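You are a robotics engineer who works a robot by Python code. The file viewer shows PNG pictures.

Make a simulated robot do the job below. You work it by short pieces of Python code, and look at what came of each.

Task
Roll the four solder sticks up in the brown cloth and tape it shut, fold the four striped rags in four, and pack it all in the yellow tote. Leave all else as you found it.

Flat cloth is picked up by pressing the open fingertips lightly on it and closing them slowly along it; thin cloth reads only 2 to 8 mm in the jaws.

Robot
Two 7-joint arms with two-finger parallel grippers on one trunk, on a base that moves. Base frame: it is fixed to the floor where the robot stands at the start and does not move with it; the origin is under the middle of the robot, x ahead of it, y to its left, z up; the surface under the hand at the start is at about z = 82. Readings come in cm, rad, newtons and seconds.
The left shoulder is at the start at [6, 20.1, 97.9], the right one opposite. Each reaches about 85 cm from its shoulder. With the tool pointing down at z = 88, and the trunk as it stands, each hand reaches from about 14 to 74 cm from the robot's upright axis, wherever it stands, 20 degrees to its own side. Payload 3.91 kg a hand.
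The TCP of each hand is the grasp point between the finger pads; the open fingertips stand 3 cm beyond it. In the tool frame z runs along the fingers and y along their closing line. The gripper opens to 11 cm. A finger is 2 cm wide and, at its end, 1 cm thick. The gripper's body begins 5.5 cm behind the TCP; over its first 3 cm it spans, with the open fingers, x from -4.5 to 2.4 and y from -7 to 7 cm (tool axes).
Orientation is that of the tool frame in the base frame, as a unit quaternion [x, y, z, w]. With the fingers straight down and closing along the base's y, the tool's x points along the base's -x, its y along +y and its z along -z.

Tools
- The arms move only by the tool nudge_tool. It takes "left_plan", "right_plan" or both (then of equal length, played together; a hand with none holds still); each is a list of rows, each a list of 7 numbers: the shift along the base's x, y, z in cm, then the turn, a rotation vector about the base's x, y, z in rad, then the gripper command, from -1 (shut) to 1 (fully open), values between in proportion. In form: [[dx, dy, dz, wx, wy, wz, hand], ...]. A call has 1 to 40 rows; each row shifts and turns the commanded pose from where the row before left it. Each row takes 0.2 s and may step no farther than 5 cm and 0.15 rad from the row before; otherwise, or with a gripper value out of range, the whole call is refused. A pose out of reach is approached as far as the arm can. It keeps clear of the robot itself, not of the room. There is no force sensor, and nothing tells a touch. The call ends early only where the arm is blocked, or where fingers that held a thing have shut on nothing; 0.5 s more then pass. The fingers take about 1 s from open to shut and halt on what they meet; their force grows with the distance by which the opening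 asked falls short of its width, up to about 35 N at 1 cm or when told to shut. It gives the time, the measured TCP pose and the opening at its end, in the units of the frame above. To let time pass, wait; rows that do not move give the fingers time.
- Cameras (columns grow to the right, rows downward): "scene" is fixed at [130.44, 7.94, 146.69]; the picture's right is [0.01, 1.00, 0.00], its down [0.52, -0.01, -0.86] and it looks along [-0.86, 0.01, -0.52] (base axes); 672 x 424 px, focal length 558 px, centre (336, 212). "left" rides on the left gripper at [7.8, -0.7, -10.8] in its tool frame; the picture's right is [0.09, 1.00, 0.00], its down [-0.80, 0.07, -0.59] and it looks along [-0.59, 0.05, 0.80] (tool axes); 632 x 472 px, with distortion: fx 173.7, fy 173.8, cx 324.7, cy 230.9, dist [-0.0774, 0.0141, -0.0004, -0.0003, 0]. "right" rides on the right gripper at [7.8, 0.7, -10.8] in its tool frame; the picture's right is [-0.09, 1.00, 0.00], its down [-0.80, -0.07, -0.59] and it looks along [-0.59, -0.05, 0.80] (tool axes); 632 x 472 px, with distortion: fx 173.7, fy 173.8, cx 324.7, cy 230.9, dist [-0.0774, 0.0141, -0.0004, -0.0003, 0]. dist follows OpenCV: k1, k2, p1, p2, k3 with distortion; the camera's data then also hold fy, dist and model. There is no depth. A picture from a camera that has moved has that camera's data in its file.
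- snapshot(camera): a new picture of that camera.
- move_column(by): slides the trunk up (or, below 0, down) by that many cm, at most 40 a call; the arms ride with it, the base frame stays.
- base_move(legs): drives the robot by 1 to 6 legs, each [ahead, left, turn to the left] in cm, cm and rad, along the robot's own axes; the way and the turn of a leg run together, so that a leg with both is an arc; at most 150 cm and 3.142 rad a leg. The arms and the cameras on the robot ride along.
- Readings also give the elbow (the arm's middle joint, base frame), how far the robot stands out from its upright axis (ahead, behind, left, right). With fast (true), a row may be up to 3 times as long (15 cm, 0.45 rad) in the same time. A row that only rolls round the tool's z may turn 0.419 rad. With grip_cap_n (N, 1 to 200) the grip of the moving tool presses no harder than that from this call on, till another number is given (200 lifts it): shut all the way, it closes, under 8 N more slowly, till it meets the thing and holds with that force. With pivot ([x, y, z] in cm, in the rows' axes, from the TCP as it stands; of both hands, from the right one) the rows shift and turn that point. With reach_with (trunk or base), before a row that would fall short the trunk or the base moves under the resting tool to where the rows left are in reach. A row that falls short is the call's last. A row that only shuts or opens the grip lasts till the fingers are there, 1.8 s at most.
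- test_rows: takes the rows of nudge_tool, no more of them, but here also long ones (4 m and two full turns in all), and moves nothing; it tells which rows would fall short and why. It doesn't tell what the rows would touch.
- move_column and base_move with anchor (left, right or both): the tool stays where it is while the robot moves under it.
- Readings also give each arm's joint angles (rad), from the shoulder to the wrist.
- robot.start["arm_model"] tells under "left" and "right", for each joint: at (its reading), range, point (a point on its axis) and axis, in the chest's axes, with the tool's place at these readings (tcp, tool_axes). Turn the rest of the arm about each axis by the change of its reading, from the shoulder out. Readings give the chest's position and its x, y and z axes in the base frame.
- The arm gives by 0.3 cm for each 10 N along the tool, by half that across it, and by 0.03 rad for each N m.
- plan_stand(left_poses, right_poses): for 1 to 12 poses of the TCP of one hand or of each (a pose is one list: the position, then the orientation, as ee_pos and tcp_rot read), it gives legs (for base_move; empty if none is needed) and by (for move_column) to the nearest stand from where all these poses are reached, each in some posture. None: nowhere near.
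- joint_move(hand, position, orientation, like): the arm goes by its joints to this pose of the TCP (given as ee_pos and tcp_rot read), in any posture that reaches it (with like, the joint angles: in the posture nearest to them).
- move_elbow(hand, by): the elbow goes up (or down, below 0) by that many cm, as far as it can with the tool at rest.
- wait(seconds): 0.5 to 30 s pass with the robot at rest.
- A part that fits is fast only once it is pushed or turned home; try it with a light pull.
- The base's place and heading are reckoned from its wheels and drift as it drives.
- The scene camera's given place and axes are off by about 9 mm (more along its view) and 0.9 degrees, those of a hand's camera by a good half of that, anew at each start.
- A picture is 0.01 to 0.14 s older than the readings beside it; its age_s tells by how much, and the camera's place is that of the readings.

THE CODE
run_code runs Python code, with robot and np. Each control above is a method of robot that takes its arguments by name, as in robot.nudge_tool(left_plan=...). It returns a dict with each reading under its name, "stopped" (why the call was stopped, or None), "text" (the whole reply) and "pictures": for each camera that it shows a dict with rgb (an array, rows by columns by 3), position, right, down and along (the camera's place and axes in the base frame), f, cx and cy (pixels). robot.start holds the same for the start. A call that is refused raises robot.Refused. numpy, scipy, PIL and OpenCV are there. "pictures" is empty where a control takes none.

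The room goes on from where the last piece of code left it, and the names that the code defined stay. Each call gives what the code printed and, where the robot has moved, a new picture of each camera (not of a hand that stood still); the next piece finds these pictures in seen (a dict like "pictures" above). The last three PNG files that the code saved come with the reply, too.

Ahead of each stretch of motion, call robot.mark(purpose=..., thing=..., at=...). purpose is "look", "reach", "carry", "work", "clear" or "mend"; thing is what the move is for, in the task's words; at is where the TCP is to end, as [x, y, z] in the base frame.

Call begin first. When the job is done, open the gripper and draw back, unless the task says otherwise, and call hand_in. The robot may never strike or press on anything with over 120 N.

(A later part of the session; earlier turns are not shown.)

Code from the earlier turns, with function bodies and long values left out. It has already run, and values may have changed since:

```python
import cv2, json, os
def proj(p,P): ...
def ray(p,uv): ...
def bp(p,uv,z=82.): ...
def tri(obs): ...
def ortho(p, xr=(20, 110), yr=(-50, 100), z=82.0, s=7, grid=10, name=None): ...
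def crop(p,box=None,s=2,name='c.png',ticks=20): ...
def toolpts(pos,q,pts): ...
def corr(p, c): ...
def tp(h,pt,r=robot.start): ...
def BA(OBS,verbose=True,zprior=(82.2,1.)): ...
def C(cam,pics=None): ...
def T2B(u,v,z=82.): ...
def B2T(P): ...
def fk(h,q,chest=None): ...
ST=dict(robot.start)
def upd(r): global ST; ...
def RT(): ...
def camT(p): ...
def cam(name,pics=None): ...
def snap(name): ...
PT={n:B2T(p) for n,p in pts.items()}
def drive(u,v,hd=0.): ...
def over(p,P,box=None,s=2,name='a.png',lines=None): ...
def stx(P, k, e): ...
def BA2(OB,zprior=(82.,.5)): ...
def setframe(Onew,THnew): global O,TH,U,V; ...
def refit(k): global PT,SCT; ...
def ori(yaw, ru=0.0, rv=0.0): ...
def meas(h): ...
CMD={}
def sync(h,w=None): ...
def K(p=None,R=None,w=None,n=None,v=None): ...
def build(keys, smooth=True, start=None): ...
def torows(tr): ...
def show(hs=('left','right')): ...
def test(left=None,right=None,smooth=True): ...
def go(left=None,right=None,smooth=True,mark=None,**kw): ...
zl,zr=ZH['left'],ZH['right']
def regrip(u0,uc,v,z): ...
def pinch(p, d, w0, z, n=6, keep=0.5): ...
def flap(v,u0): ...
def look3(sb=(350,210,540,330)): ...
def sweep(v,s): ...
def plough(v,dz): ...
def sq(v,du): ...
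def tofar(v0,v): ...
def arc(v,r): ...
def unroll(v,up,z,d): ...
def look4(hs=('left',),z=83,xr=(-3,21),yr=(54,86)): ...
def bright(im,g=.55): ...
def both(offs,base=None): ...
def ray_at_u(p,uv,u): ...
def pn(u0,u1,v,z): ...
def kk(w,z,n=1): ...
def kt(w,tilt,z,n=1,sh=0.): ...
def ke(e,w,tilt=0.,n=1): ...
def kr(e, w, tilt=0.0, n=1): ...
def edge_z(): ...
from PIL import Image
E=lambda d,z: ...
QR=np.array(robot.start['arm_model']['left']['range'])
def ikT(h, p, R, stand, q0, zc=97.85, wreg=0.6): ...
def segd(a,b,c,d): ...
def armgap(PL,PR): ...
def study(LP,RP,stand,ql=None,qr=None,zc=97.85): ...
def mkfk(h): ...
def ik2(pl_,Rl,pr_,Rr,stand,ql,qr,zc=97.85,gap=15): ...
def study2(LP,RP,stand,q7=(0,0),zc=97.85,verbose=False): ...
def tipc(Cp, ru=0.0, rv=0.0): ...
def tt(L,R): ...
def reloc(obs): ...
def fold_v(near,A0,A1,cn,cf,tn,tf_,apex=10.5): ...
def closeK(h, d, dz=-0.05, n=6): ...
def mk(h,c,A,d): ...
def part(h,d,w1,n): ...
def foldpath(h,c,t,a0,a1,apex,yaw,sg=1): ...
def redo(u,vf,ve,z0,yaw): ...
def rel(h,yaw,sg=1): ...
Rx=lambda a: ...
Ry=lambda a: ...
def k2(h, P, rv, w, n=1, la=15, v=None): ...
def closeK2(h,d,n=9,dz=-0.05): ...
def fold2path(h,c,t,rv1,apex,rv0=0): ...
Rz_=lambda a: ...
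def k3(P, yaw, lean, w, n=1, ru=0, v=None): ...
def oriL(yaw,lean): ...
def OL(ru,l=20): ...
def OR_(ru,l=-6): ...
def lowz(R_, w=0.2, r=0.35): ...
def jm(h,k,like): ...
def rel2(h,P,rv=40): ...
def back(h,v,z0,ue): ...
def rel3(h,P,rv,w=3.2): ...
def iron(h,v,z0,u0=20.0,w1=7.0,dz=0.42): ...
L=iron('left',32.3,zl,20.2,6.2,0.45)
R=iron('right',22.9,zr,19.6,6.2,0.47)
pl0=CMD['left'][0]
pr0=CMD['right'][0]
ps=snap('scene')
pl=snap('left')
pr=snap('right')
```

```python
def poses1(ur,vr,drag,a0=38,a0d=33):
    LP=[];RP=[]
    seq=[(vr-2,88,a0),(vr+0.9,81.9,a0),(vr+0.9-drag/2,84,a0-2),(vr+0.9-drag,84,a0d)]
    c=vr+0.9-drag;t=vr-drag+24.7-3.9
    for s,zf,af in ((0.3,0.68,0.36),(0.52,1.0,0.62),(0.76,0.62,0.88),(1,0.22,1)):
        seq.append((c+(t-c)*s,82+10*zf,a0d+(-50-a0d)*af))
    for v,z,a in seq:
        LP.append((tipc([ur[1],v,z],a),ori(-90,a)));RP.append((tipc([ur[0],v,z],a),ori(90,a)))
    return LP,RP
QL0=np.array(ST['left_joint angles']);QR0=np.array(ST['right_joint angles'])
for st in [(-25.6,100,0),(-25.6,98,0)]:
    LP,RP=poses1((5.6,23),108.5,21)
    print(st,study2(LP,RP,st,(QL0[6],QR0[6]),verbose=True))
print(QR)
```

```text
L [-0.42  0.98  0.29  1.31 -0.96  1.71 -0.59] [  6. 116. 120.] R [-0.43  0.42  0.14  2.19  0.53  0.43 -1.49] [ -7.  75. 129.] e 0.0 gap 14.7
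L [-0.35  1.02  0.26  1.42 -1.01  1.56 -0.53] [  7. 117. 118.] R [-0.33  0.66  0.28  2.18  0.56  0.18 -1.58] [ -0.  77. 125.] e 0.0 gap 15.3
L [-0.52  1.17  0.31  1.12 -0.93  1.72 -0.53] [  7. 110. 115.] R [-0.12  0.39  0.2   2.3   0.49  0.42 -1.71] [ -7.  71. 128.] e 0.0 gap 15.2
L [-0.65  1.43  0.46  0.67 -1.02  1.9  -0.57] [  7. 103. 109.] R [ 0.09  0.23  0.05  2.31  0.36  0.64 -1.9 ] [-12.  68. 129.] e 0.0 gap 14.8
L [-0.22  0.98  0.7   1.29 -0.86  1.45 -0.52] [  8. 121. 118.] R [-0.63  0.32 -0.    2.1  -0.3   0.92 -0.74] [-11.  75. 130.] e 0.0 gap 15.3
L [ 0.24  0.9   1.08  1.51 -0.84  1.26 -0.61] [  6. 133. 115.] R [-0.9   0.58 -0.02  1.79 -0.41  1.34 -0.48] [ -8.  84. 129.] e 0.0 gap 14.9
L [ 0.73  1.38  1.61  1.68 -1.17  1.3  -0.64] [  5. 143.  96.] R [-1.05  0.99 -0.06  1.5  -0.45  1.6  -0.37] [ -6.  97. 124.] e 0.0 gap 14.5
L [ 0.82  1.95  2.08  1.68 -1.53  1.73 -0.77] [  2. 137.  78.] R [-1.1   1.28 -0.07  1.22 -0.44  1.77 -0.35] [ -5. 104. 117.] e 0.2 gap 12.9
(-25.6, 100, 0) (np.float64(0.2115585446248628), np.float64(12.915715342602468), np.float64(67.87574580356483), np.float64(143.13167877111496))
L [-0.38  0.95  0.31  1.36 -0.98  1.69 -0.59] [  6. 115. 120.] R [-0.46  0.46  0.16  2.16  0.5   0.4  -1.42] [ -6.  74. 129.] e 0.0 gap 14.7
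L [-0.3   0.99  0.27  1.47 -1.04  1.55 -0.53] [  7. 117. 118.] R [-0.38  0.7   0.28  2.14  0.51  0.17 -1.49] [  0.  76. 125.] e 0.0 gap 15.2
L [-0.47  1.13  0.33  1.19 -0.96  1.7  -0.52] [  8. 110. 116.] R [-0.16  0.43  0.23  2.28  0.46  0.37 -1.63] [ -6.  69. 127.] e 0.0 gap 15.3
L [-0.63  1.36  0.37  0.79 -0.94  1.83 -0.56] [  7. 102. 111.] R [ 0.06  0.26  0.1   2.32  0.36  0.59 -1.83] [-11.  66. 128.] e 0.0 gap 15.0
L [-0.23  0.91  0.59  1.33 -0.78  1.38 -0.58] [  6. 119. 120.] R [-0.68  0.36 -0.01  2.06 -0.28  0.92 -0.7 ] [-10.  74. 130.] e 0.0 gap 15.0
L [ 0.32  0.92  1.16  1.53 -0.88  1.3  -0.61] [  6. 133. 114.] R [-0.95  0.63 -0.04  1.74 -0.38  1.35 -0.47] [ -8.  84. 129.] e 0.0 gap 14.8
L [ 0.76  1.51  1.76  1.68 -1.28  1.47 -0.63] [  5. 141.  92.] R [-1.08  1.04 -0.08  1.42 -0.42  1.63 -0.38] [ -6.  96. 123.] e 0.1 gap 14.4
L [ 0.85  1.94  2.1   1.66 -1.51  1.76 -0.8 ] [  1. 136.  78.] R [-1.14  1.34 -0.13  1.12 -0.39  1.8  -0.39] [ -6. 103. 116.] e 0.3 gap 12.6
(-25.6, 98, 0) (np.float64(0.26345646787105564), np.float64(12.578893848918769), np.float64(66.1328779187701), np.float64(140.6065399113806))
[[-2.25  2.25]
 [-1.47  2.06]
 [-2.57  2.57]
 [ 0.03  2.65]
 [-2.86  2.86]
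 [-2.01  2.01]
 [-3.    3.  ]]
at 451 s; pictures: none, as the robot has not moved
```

```python
import linecache
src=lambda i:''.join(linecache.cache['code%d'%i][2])
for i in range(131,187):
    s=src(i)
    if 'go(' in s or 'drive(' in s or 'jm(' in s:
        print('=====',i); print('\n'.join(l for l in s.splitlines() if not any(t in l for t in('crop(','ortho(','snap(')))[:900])
```

```text
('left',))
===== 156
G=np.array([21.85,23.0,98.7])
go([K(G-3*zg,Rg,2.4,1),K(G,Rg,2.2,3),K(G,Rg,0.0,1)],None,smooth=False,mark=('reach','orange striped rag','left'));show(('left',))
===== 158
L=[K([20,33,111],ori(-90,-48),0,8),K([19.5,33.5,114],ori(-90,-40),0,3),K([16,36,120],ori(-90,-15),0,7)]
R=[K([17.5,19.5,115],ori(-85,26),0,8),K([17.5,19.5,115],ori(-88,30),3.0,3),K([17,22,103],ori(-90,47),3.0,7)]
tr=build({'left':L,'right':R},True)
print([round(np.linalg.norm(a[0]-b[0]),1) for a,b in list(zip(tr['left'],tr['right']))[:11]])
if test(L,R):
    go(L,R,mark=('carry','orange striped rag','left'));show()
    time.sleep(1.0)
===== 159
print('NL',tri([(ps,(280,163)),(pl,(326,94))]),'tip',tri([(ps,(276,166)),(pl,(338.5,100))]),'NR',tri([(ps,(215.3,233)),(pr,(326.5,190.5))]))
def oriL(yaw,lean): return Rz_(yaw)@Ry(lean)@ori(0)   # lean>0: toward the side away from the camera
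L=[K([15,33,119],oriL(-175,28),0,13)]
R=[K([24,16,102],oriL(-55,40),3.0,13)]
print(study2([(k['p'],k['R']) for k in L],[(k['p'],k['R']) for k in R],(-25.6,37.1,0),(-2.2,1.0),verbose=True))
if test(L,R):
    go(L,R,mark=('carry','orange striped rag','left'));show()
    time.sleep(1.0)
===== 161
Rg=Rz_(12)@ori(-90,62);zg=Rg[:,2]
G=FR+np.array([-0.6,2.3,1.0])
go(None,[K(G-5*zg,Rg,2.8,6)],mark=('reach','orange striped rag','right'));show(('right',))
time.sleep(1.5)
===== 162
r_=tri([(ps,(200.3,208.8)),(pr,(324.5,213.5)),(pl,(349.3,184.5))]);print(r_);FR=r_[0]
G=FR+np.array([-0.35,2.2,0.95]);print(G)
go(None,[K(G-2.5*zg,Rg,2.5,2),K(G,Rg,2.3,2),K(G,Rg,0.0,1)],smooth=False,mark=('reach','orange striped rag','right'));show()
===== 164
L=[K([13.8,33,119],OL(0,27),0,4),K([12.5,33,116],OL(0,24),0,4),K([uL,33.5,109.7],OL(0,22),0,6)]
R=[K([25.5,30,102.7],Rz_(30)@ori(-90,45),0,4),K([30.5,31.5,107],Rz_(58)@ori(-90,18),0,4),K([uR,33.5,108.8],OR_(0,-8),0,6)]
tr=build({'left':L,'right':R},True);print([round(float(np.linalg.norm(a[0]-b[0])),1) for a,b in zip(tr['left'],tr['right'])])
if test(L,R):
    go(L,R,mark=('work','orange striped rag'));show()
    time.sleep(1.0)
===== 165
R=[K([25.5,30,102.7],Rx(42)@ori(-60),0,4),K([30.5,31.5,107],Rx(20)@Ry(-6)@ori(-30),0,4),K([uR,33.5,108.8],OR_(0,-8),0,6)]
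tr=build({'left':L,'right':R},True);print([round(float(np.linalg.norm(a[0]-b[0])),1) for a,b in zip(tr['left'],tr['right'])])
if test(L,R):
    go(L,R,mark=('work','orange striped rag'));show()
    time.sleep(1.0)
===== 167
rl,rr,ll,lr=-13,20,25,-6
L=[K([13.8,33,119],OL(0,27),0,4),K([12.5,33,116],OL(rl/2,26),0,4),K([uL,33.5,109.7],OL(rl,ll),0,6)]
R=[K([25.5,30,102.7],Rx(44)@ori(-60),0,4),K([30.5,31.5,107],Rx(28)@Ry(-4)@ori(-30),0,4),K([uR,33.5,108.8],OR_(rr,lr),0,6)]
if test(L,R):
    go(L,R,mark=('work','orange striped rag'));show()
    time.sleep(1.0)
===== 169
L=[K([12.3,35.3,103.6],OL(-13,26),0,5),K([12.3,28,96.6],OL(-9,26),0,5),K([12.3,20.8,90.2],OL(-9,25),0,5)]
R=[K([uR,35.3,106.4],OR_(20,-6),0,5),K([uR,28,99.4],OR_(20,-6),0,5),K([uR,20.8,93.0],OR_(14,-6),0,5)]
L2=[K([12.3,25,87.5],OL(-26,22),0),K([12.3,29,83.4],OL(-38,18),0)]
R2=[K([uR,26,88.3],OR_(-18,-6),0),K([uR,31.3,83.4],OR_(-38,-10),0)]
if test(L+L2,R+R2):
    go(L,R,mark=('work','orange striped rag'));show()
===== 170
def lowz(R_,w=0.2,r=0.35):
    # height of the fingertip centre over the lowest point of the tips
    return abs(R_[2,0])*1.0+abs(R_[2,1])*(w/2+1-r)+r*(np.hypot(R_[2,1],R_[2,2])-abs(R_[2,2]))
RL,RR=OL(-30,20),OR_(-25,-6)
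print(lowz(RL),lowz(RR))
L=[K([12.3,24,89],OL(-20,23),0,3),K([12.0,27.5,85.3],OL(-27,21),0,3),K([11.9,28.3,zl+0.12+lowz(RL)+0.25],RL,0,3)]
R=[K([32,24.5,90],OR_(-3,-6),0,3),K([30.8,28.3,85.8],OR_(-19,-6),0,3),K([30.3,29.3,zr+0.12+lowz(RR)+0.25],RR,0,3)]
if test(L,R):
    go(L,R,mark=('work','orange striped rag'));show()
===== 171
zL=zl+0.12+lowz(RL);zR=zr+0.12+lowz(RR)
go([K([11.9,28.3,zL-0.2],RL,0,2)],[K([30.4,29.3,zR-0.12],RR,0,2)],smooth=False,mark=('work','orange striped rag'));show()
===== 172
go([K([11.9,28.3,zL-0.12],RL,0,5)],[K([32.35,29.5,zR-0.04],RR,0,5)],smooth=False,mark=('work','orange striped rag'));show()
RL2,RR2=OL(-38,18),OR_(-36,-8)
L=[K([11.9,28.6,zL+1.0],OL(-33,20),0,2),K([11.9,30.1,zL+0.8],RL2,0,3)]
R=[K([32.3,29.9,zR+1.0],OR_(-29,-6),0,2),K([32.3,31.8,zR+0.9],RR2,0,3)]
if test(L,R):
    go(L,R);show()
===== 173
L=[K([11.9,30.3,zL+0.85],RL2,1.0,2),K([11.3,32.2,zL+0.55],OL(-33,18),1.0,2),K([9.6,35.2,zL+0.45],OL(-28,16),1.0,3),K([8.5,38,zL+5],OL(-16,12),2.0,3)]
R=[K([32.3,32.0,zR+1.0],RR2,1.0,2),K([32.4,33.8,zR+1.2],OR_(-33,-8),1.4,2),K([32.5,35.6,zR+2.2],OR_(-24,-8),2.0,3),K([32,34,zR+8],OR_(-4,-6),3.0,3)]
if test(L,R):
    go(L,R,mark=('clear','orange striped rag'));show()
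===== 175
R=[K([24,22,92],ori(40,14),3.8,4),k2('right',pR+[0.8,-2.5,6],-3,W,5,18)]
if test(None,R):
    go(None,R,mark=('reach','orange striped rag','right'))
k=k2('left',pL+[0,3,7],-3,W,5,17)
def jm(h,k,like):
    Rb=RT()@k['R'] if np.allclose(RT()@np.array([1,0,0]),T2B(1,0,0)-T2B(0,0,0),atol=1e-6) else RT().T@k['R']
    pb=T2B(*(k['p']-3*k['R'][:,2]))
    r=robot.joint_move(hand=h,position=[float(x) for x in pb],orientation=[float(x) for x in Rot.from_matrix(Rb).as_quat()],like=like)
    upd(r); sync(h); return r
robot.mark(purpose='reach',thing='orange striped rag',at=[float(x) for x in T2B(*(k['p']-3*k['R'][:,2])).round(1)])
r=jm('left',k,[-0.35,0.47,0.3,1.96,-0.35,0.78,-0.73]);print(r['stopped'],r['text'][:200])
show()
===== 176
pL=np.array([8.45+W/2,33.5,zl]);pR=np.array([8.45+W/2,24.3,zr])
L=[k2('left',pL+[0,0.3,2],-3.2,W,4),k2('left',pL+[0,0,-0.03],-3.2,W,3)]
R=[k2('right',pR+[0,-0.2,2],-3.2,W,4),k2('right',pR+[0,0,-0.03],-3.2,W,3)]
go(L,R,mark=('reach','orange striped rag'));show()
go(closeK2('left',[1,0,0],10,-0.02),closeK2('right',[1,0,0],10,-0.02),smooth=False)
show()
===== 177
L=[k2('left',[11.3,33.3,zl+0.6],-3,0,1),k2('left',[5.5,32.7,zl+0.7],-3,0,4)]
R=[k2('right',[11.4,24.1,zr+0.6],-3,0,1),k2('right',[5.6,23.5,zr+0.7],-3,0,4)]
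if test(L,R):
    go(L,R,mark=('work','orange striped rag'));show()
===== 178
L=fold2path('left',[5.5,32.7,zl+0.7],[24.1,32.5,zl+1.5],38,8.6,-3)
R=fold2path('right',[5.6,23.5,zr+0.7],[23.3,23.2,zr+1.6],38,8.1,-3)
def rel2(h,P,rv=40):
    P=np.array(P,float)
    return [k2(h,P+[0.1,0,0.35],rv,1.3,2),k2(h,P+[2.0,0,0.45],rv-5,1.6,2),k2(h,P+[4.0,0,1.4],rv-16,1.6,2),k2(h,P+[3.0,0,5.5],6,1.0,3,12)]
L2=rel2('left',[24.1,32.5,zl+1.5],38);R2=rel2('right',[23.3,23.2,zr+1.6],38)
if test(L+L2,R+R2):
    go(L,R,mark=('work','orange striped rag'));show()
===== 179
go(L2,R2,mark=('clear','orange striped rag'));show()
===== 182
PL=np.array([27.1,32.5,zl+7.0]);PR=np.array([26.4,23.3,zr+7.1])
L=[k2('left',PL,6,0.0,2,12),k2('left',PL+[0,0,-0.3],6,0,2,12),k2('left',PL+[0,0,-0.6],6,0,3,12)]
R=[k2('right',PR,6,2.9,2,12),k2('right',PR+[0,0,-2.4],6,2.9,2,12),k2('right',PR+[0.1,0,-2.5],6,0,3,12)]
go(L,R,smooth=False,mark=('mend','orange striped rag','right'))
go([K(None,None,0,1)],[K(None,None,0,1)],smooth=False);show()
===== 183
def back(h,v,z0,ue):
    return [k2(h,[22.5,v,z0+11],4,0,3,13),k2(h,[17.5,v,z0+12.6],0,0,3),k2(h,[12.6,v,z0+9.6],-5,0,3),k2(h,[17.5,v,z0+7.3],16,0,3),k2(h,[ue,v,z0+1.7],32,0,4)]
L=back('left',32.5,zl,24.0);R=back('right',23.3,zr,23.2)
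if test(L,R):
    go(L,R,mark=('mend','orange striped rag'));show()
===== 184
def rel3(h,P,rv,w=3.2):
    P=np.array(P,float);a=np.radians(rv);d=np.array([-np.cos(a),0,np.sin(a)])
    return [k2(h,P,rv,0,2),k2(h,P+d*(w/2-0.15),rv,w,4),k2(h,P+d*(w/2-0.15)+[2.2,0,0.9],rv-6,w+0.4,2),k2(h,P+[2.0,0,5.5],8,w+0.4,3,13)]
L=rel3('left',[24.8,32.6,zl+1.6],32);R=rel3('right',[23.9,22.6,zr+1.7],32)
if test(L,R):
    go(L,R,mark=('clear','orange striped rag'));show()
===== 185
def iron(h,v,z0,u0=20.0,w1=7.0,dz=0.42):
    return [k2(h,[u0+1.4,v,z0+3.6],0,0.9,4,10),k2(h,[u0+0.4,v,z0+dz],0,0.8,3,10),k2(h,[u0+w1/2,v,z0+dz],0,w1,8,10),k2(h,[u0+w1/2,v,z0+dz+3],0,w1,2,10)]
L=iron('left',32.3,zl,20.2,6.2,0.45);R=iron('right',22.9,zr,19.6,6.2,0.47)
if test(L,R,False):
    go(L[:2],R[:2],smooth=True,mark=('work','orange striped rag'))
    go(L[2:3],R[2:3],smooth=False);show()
at 451 s; pictures: none, as the robot has not moved
```

```python
AL,AR=36,38;W=3.5
off=98.5-37.1
L=[K([24,40,90.5],ori(-90,6),4.2,4),K(tipc([24.4,106.5-off,89.5],AL),ori(-90,AL),W,5)]
R=[K([9,30,90.5],ori(90,20),4.2,4),K(tipc([4.0,107.2-off,89.5],AR),ori(90,AR),W,5)]
if test(L,R):
    go(L,R,mark=('reach','red striped rag'));show()
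    print({k:v for k,v in ST.items() if 'out' in k})
```

```text
10 rows: every row is in reach
left tip [24.44 45.85 90.06] err [ 0.04 -0.06 -0.03] rot err [0.25 0.34 0.1 ] w 3.4 elbow [  3.  50. 122.] q [-0.6   0.91 -0.07  1.3  -0.73  1.57 -0.77]
right tip [ 3.91 46.54 90.16] err [-0.09 -0.05  0.04] rot err [-0.49  0.36  0.08] w 3.44 elbow [ -9.  13. 130.] q [-0.61  0.39  0.06  2.18  0.54  0.44 -1.38]
{'stands out': [56.0, 29.0, 30.0, 32.0], "left joints allow a turn about the tool's z of": [2.443, -4.014], "right joints allow a turn about the tool's z of": [4.887, -3.142]}
at 453 s; pictures: scene, right, left
```

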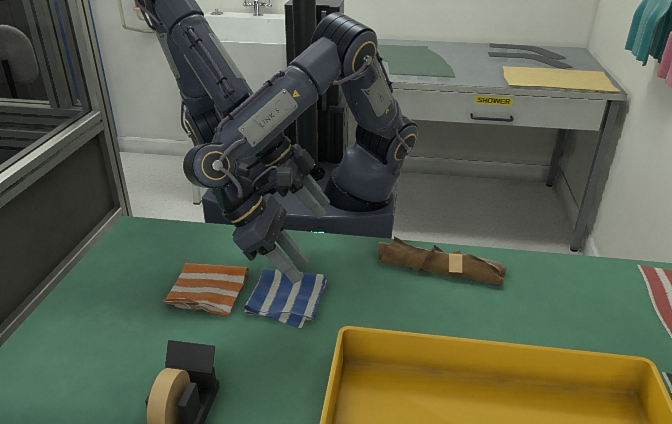

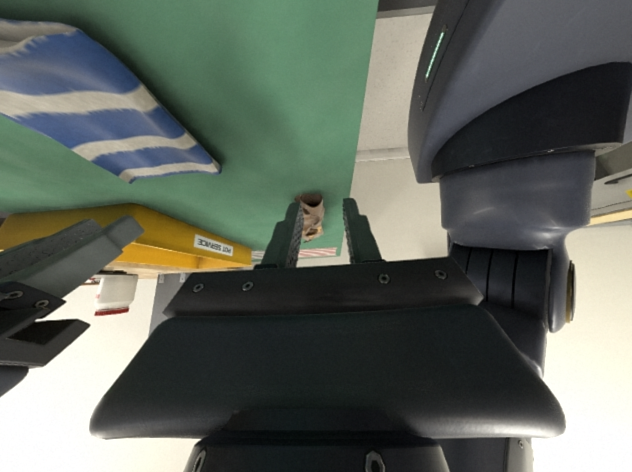

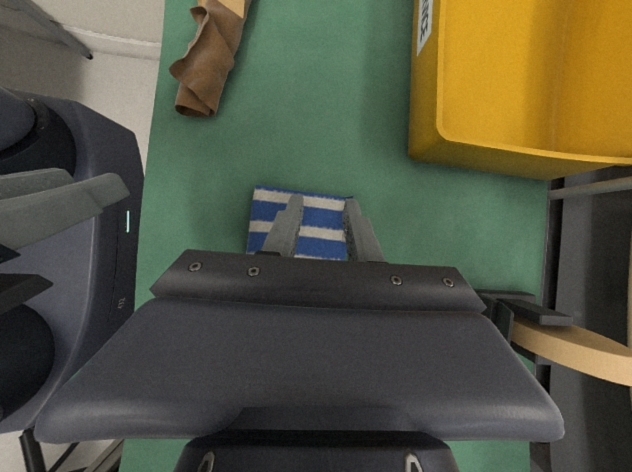

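```python
p,R_,_=meas('left');robot.mark(purpose='reach',thing='red striped rag',at=[float(x) for x in T2B(*(p-3*R_[:,2]+[0,off,0])).round(1)])
r=drive(-25.6,98.5);sync('left');sync('right');show()
ps=snap('scene');pl=snap('left');pr=snap('right')
def marks(p,names,name,s=2,box=None):
    im=p['rgb'].copy(); 
    c=crop(im,box,s,None,40); x0,y0=(box[:2] if box else (0,0))
    for n in names:
        uv=proj(p,PT[n]); print(n,uv.round(1))
        if abs(uv).max()<2000: cv2.drawMarker(c,(int((uv[0]-x0+.5)*s),int((uv[1]-y0+.5)*s)),(255,0,255),0,8,1)
    Image.fromarray(c).save(name)
marks(pl,['rNR','rNL','rFR','rFL','gNR','gNL'],'a.png');marks(pr,['rNR','rNL','rFR','rFL','gNR','gNL'],'b.png')
```

```text
leg [-0.134717638110946, 61.34869254445561, 0.004275932607787136]
robot in table frame [-25.    99.23   0.  ] 0.010724067392212877
left tip [ 24.34 108.79  90.06] err [0. 0. 0.] rot err [0. 0. 0.] w 3.4 elbow [  3. 113. 122.] q [-0.6   0.91 -0.07  1.3  -0.73  1.57 -0.77]
right tip [  3.81 109.05  90.21] err [0. 0. 0.] rot err [0. 0. 0.] w 3.44 elbow [ -9.  75. 130.] q [-0.62  0.39  0.06  2.18  0.53  0.44 -1.38]
rNR [156.3 198.3]
rNL [184.3  29.1]
rFR [338.7 222.2]
rFL [357.9  55.3]
gNR [363.7 257.1]
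gNL [380.7  86.1]
rNR [338.8 133.9]
rNL [333.9 217.8]
rFR [111.2 155.7]
rFL [229.2 224.8]
gNR [-22.6 114.9]
gNL [202.6 219.9]
at 457 s; pictures: scene, right, left, a.png, b.png
```

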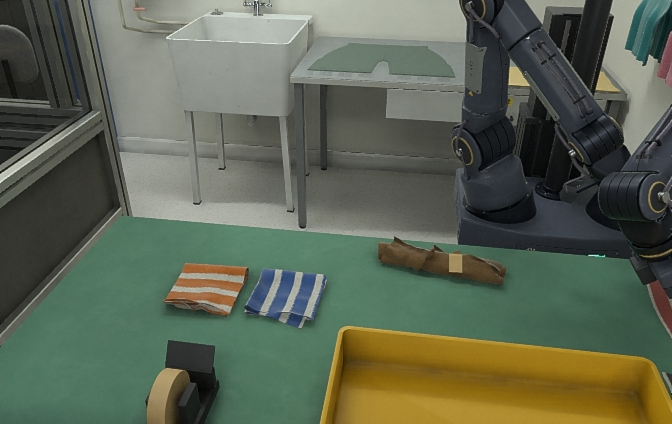

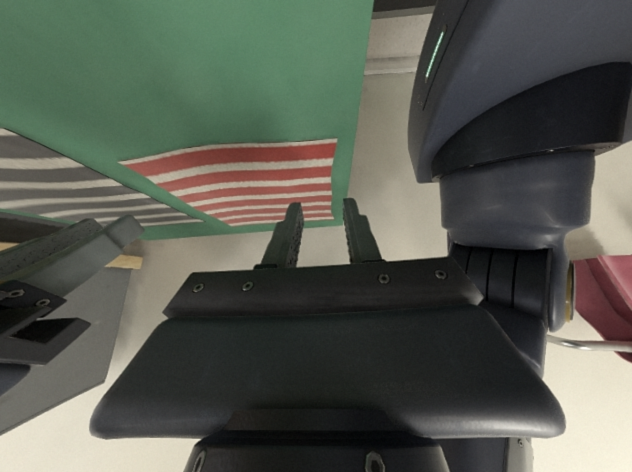

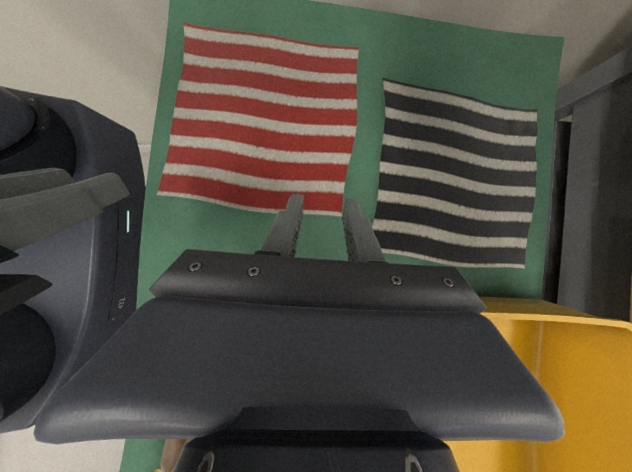

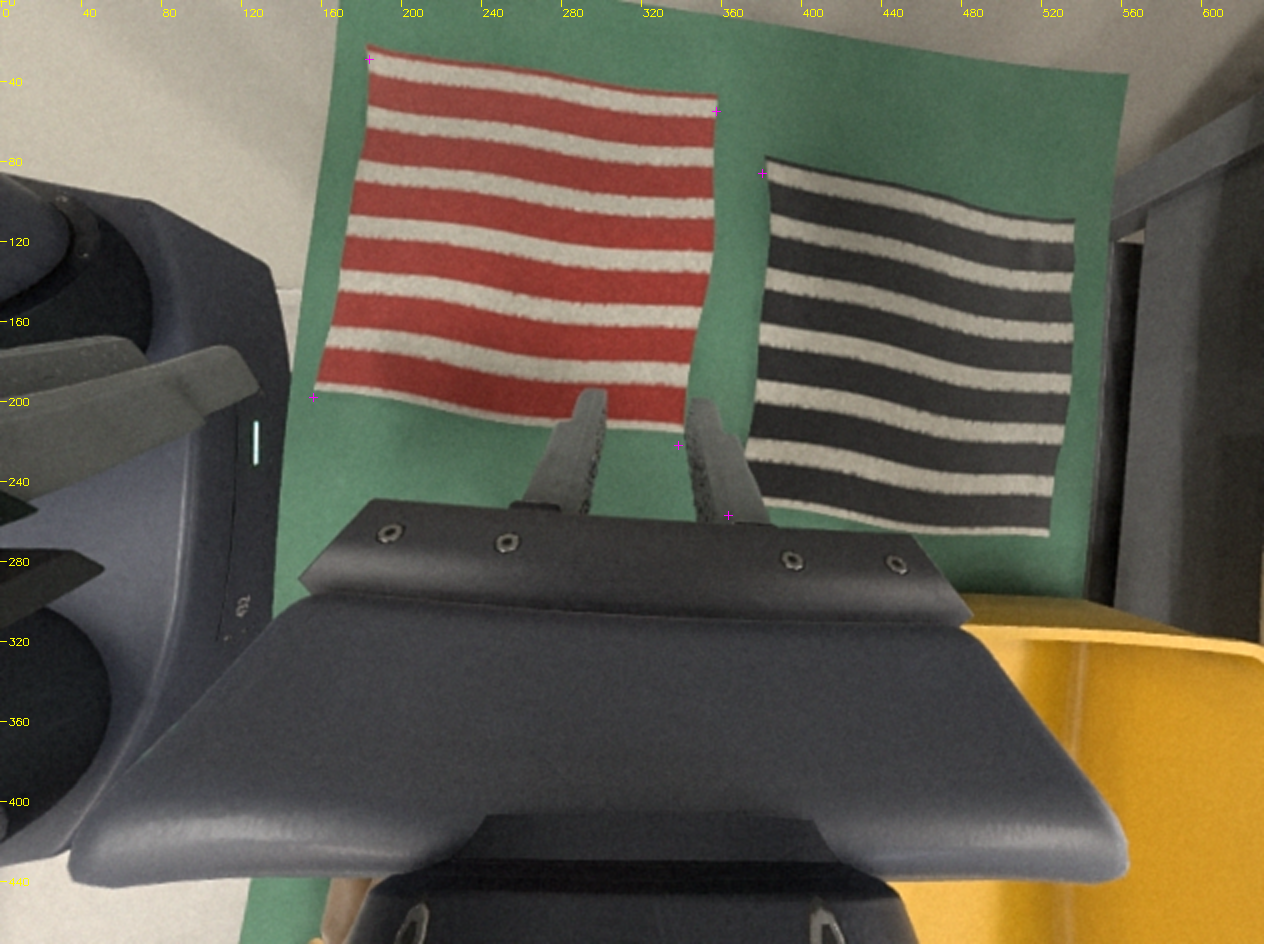

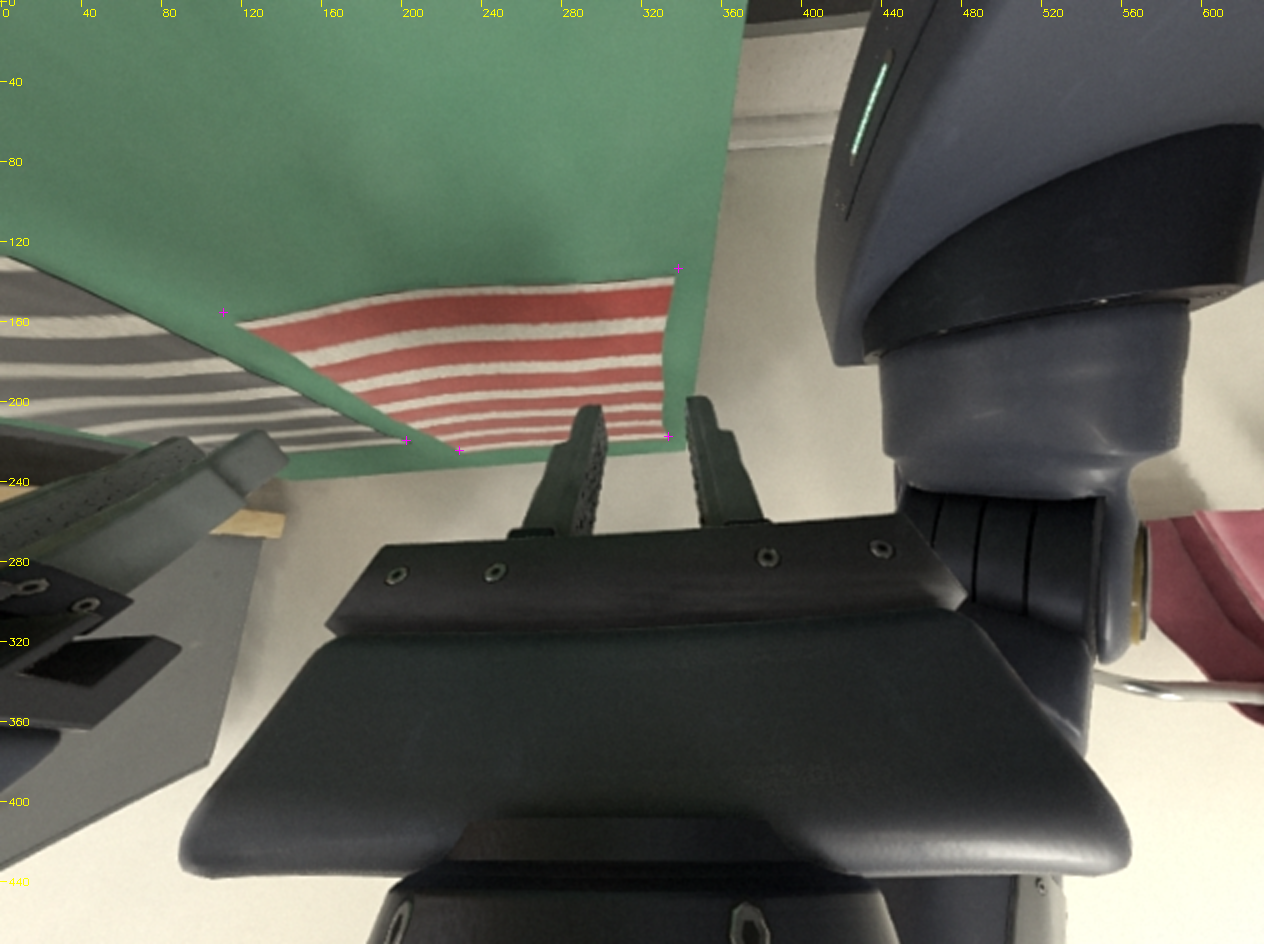

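```python
reloc([(pl,PT['rNR'],(156.8,194.3)),(pl,PT['rNL'],(183.5,22.5)),(pl,PT['rFR'],(341.3,216.3)),(pl,PT['rFL'],(358,47.7)),(pl,PT['gNL'],(382.3,77.5)),(pr,PT['rNR'],(336.5,138.3)),(pr,PT['rFR'],(117,162))])
ps=snap('scene');pl=snap('left');pr=snap('right')
ortho(pl,(-2,62),(96,144),81.95,18,2,'a.png');ortho(pr,(-2,32),(100,122),81.95,30,2,'b.png');show()
print([bp(pl,uv,81.95).round(2) for uv in [(156.8,194.3),(183.5,22.5),(341.3,216.3),(358,47.7),(382.3,77.5),(537,109),(524,268)]],[bp(pr,uv,81.95).round(2) for uv in [(336.5,138.3),(117,162)]])
```

```text
drift [0.37 0.32 0.01] res [ 1.8 -0.6  0.9  2.2 -0.1 -1.   0.1  1.8 -1.2  2.3 -0.2  0.6  2.4 -0.3  1.2]
robot [-25.38  98.92   0.  ]
left tip [ 24.08 107.86  90.06] err [0. 0. 0.] rot err [0. 0. 0.] w 3.4 elbow [  2. 112. 122.] q [-0.6   0.91 -0.07  1.3  -0.73  1.57 -0.77]
right tip [  3.56 108.37  90.21] err [0. 0. 0.] rot err [0. 0. 0.] w 3.44 elbow [ -9.  75. 130.] q [-0.62  0.39  0.06  2.18  0.53  0.44 -1.38]
[array([  1.43, 108.87,  81.95]), array([  1.99, 133.95,  81.95]), array([ 26.87, 108.01,  81.95]), array([ 27.38, 133.04,  81.95]), array([ 31.25, 128.78,  81.95]), array([ 56.91, 128.11,  81.95]), array([ 56.21, 102.79,  81.95])] [array([  1.63, 108.86,  81.95]), array([ 27.11, 108.12,  81.95])]
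at 457 s; pictures: a.png, b.png
```

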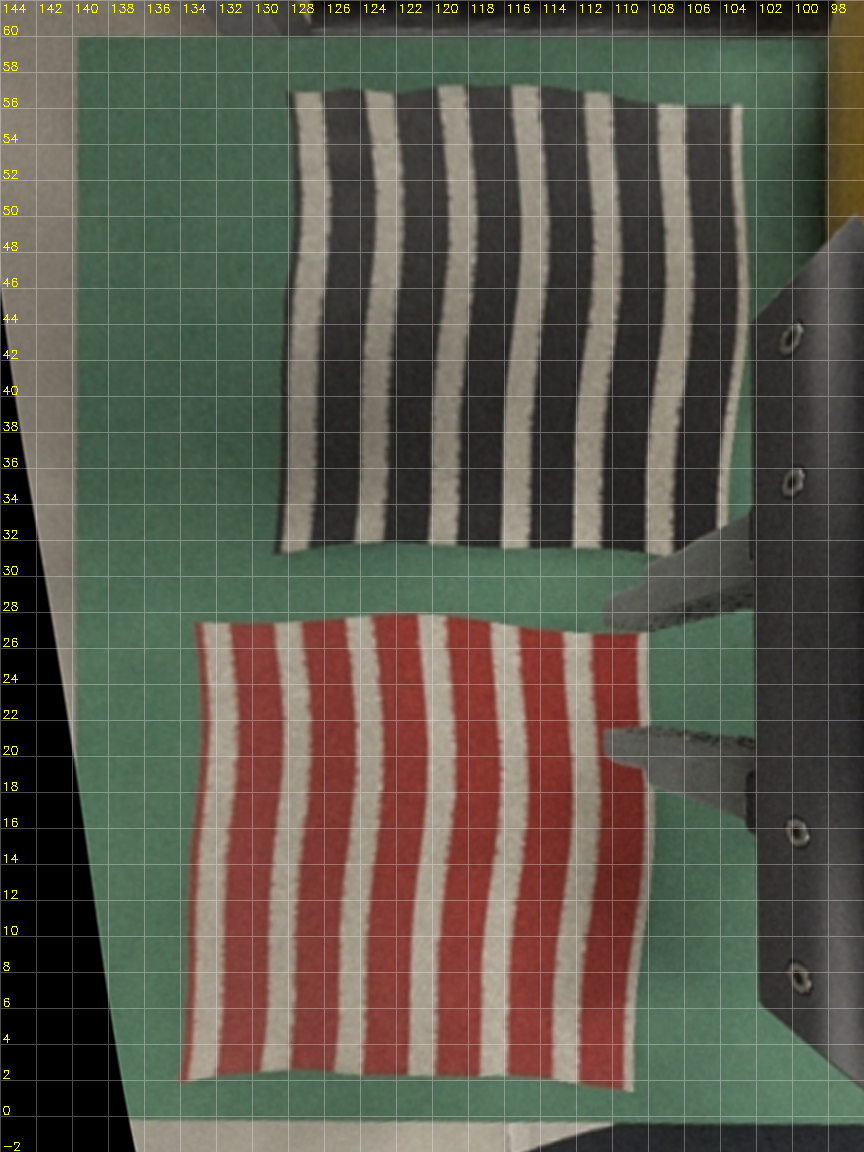

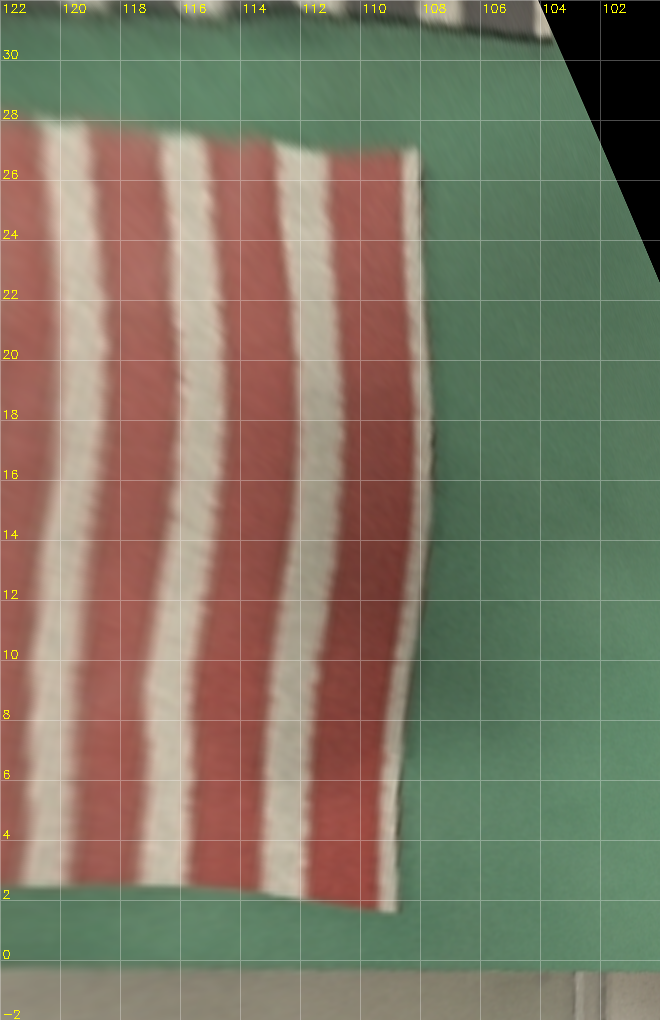

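```python
cl=np.array([26.9-0.6-W/2,108.95,zl]); cr=np.array([1.65+0.6+W/2,109.7,zr])
def mk(c,A,yaw): return [K(tipc(c+[0,-0.1,1.2],A),ori(yaw,A),W,4),K(tipc(c+[0,0,-0.12],A),None,W,3)]
L=mk(cl,AL,-90);R=mk(cr,AR,90)
if test(L,R):
    go(L,R,mark=('reach','red striped rag'));show()
    pl=snap('left');pr=snap('right')
    crop(pl,(230,130,420,260),6,'a.png',20);crop(pr,(230,130,420,260),6,'b.png',20)
```

```text
7 rows: every row is in reach
left tip [ 24.56 109.77  82.73] err [0.01 0.01 0.24] rot err [ 0.19 -0.12  0.01] w 3.4 elbow [  5. 111. 120.] q [-0.54  0.99 -0.1   1.39 -0.78  1.39 -0.7 ]
right tip [  4.02 110.5   82.71] err [0.02 0.01 0.26] rot err [ 0.15 -0.24  0.01] w 3.44 elbow [ -0.  77. 126.] q [-0.39  0.67  0.29  2.2   0.64  0.13 -1.6 ]
at 459 s; pictures: scene, right, left, a.png, b.png
```

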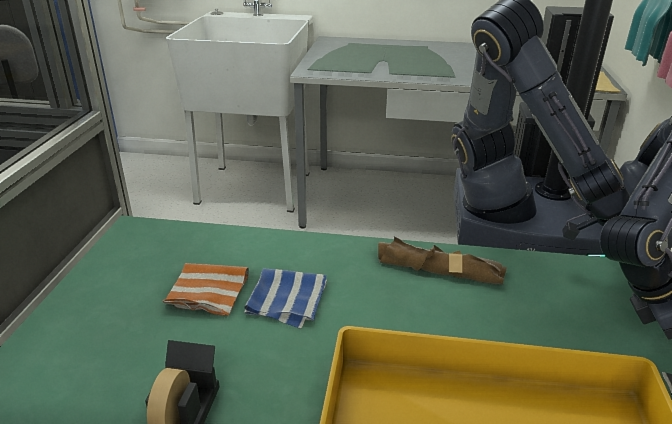

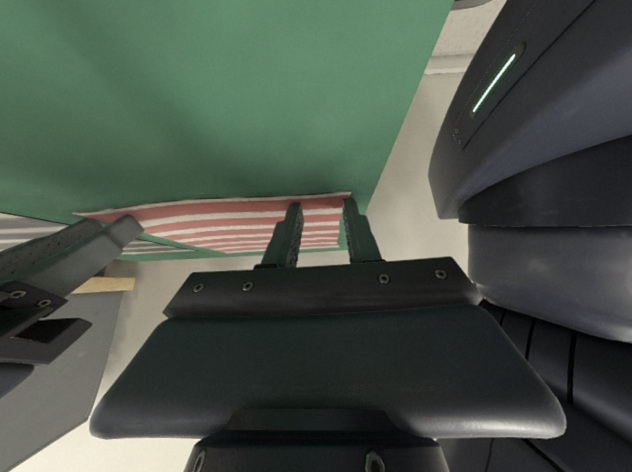

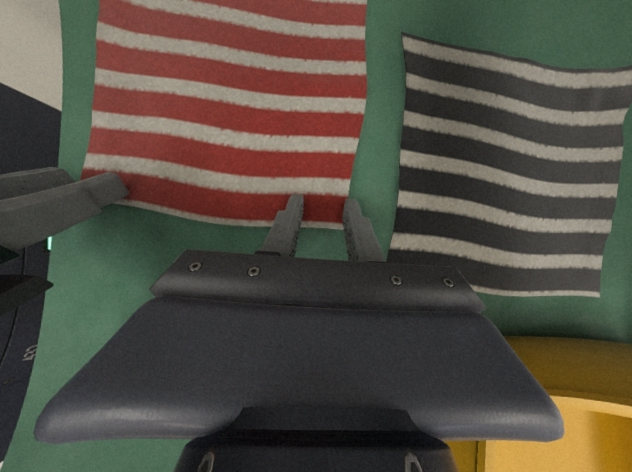

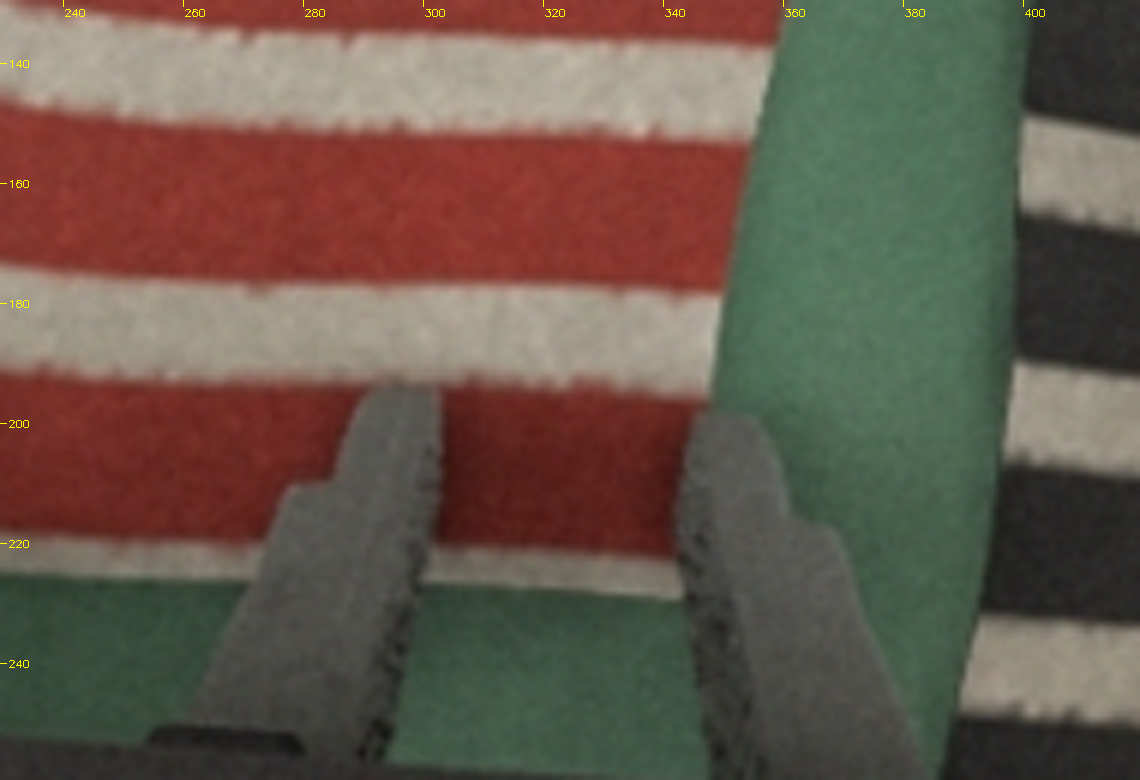

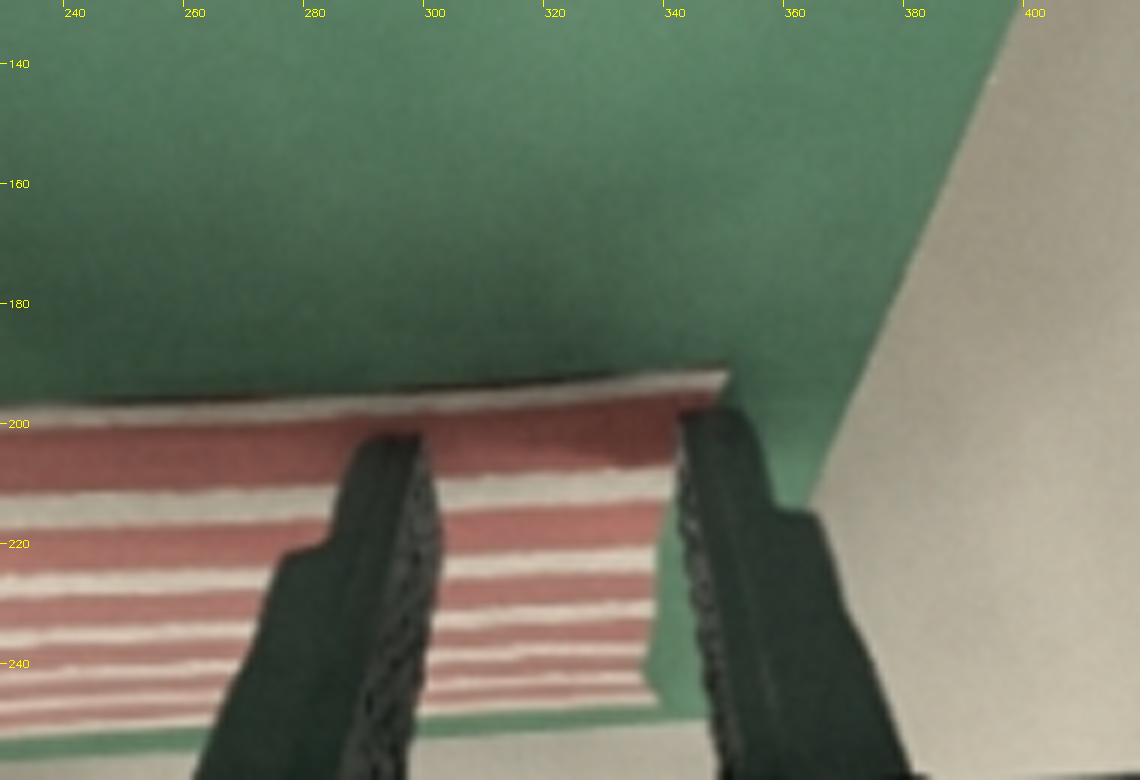

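```python
def pinch1(h,d):
    p,R_,w=CMD[h]; d=np.array(d,float)
    return [K(p+d*(w-2.2)/2,None,2.2,4),K(p+d*(w/2-0.12)+[0,0,0.03],None,0.0,5),K(None,None,0.0,1)]
go(pinch1('left',[-1,0,0]),pinch1('right',[1,0,0]),smooth=False,mark=('reach','red striped rag'));show()
pl=snap('left');pr=snap('right')
crop(pl,(230,130,420,260),6,'a.png',20);crop(pr,(230,130,420,260),6,'b.png',20)
```

```text
left tip [ 23.06 109.81  82.74] err [0.14 0.05 0.22] rot err [ 0.14 -0.51 -0.12] w 0.22 elbow [  4. 112. 121.] q [-0.56  0.96 -0.1   1.46 -0.78  1.36 -0.66]
right tip [  5.43 110.48  82.71] err [-0.2  -0.01  0.23] rot err [ 0.21 -0.01  0.09] w 0.2 elbow [ -0.  77. 125.] q [-0.39  0.67  0.26  2.16  0.62  0.18 -1.59]
at 461 s; pictures: scene, right, left, a.png, b.png
```

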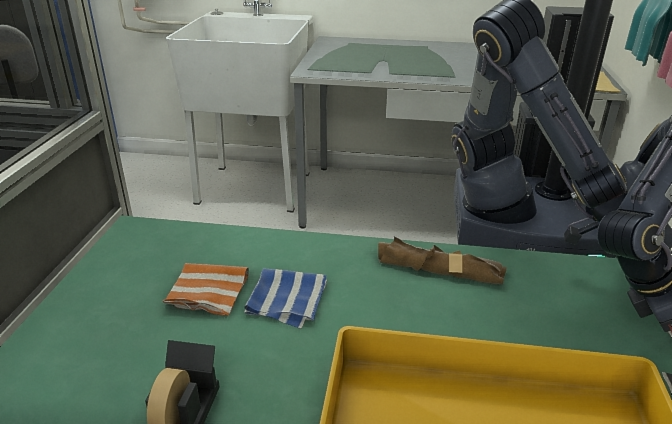

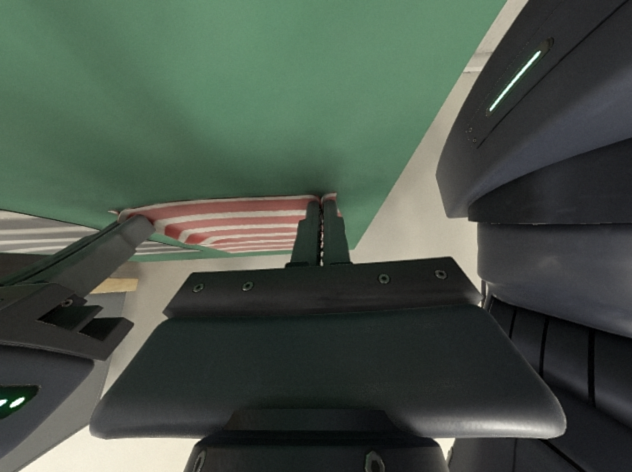

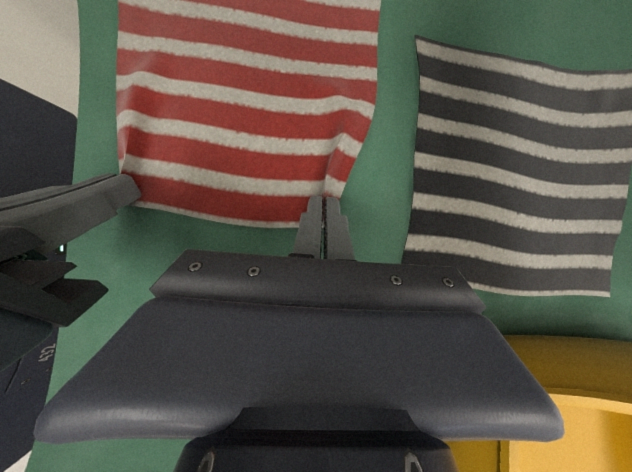

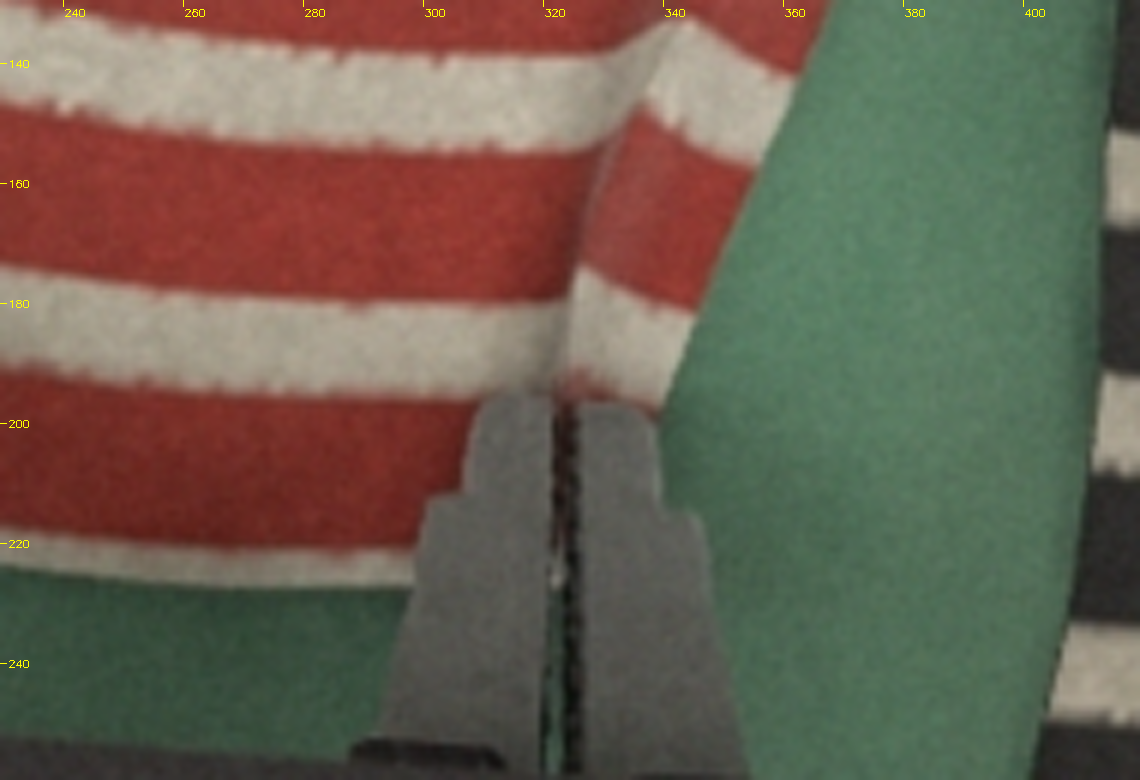

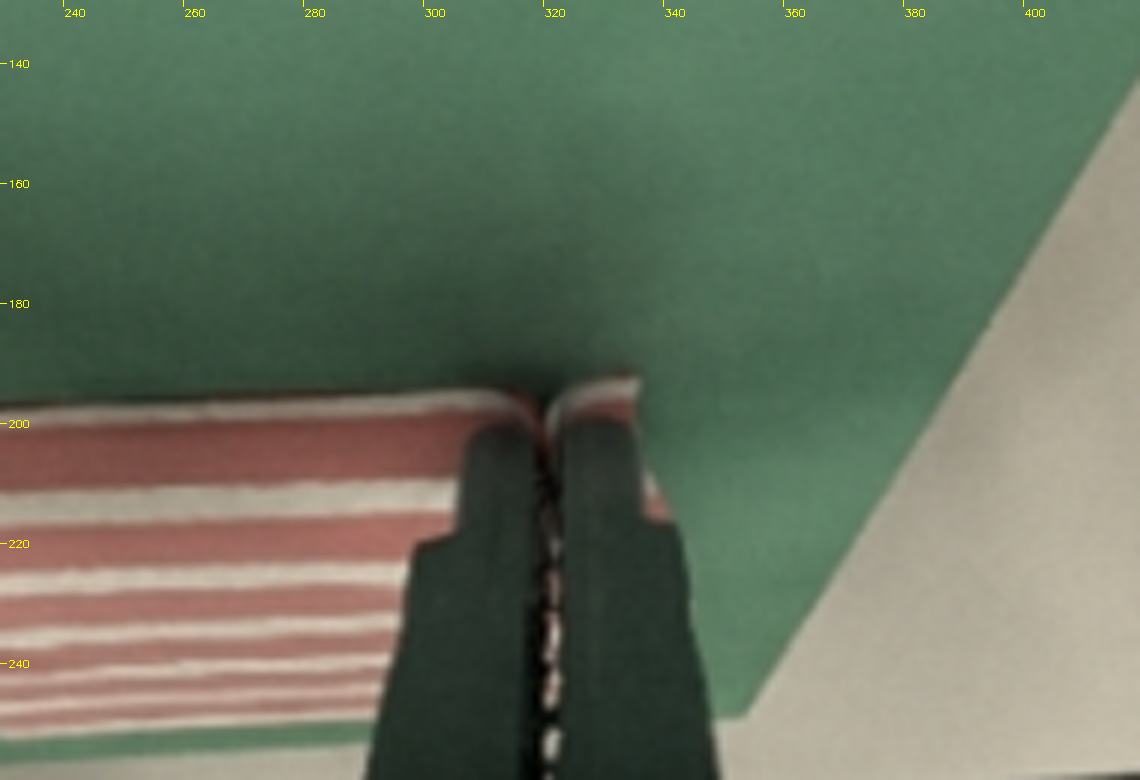

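```python
ul,ur=22.92,5.63;D=21.3
L=[K(tipc([ul,108.6,zl+0.6],AL),ori(-90,AL),0,2),K(tipc([ul,108.95-D,zl+0.9],33),ori(-90,33),0,10)]
R=[K(tipc([ur,109.35,zr+0.6],AR),ori(90,AR),0,2),K(tipc([ur,109.7-D,zr+0.9],33),ori(90,33),0,10)]
L2=foldpath('left',[ul,108.95-D,zl],[ul+0.45,133.0-D-3.9,zl+2.25],33,-50,9.6,-90)
R2=foldpath('right',[ur,109.7-D,zr],[ur+0.45,133.8-D-3.9,zr+2.25],33,-50,9.6,90)
if test(L+L2,R+R2):
    go(L,R,mark=('carry','red striped rag'));show()
    pl=snap('left');pr=snap('right');ps=snap('scene')
    ortho(pl,(-2,34),(82,120),81.95,26,2,'a.png');crop(ps,(440,200,672,380),5,'b.png',20)
```

```text
27 rows: every row is in reach
left tip [23.01 88.54 83.47] err [0.09 0.05 0.  ] rot err [ 0.12 -0.    0.03] w 0.22 elbow [  4.  99. 112.] q [-0.78  1.38  0.01  0.72 -0.62  1.75 -0.67]
right tip [ 5.62 89.22 83.39] err [-0.01 -0.02 -0.02] rot err [ 0.12 -0.29 -0.14] w 0.2 elbow [-11.  67. 128.] q [ 0.05  0.27  0.06  2.33  0.4   0.56 -1.92]
at 464 s; pictures: scene, right, left, a.png, b.png
```

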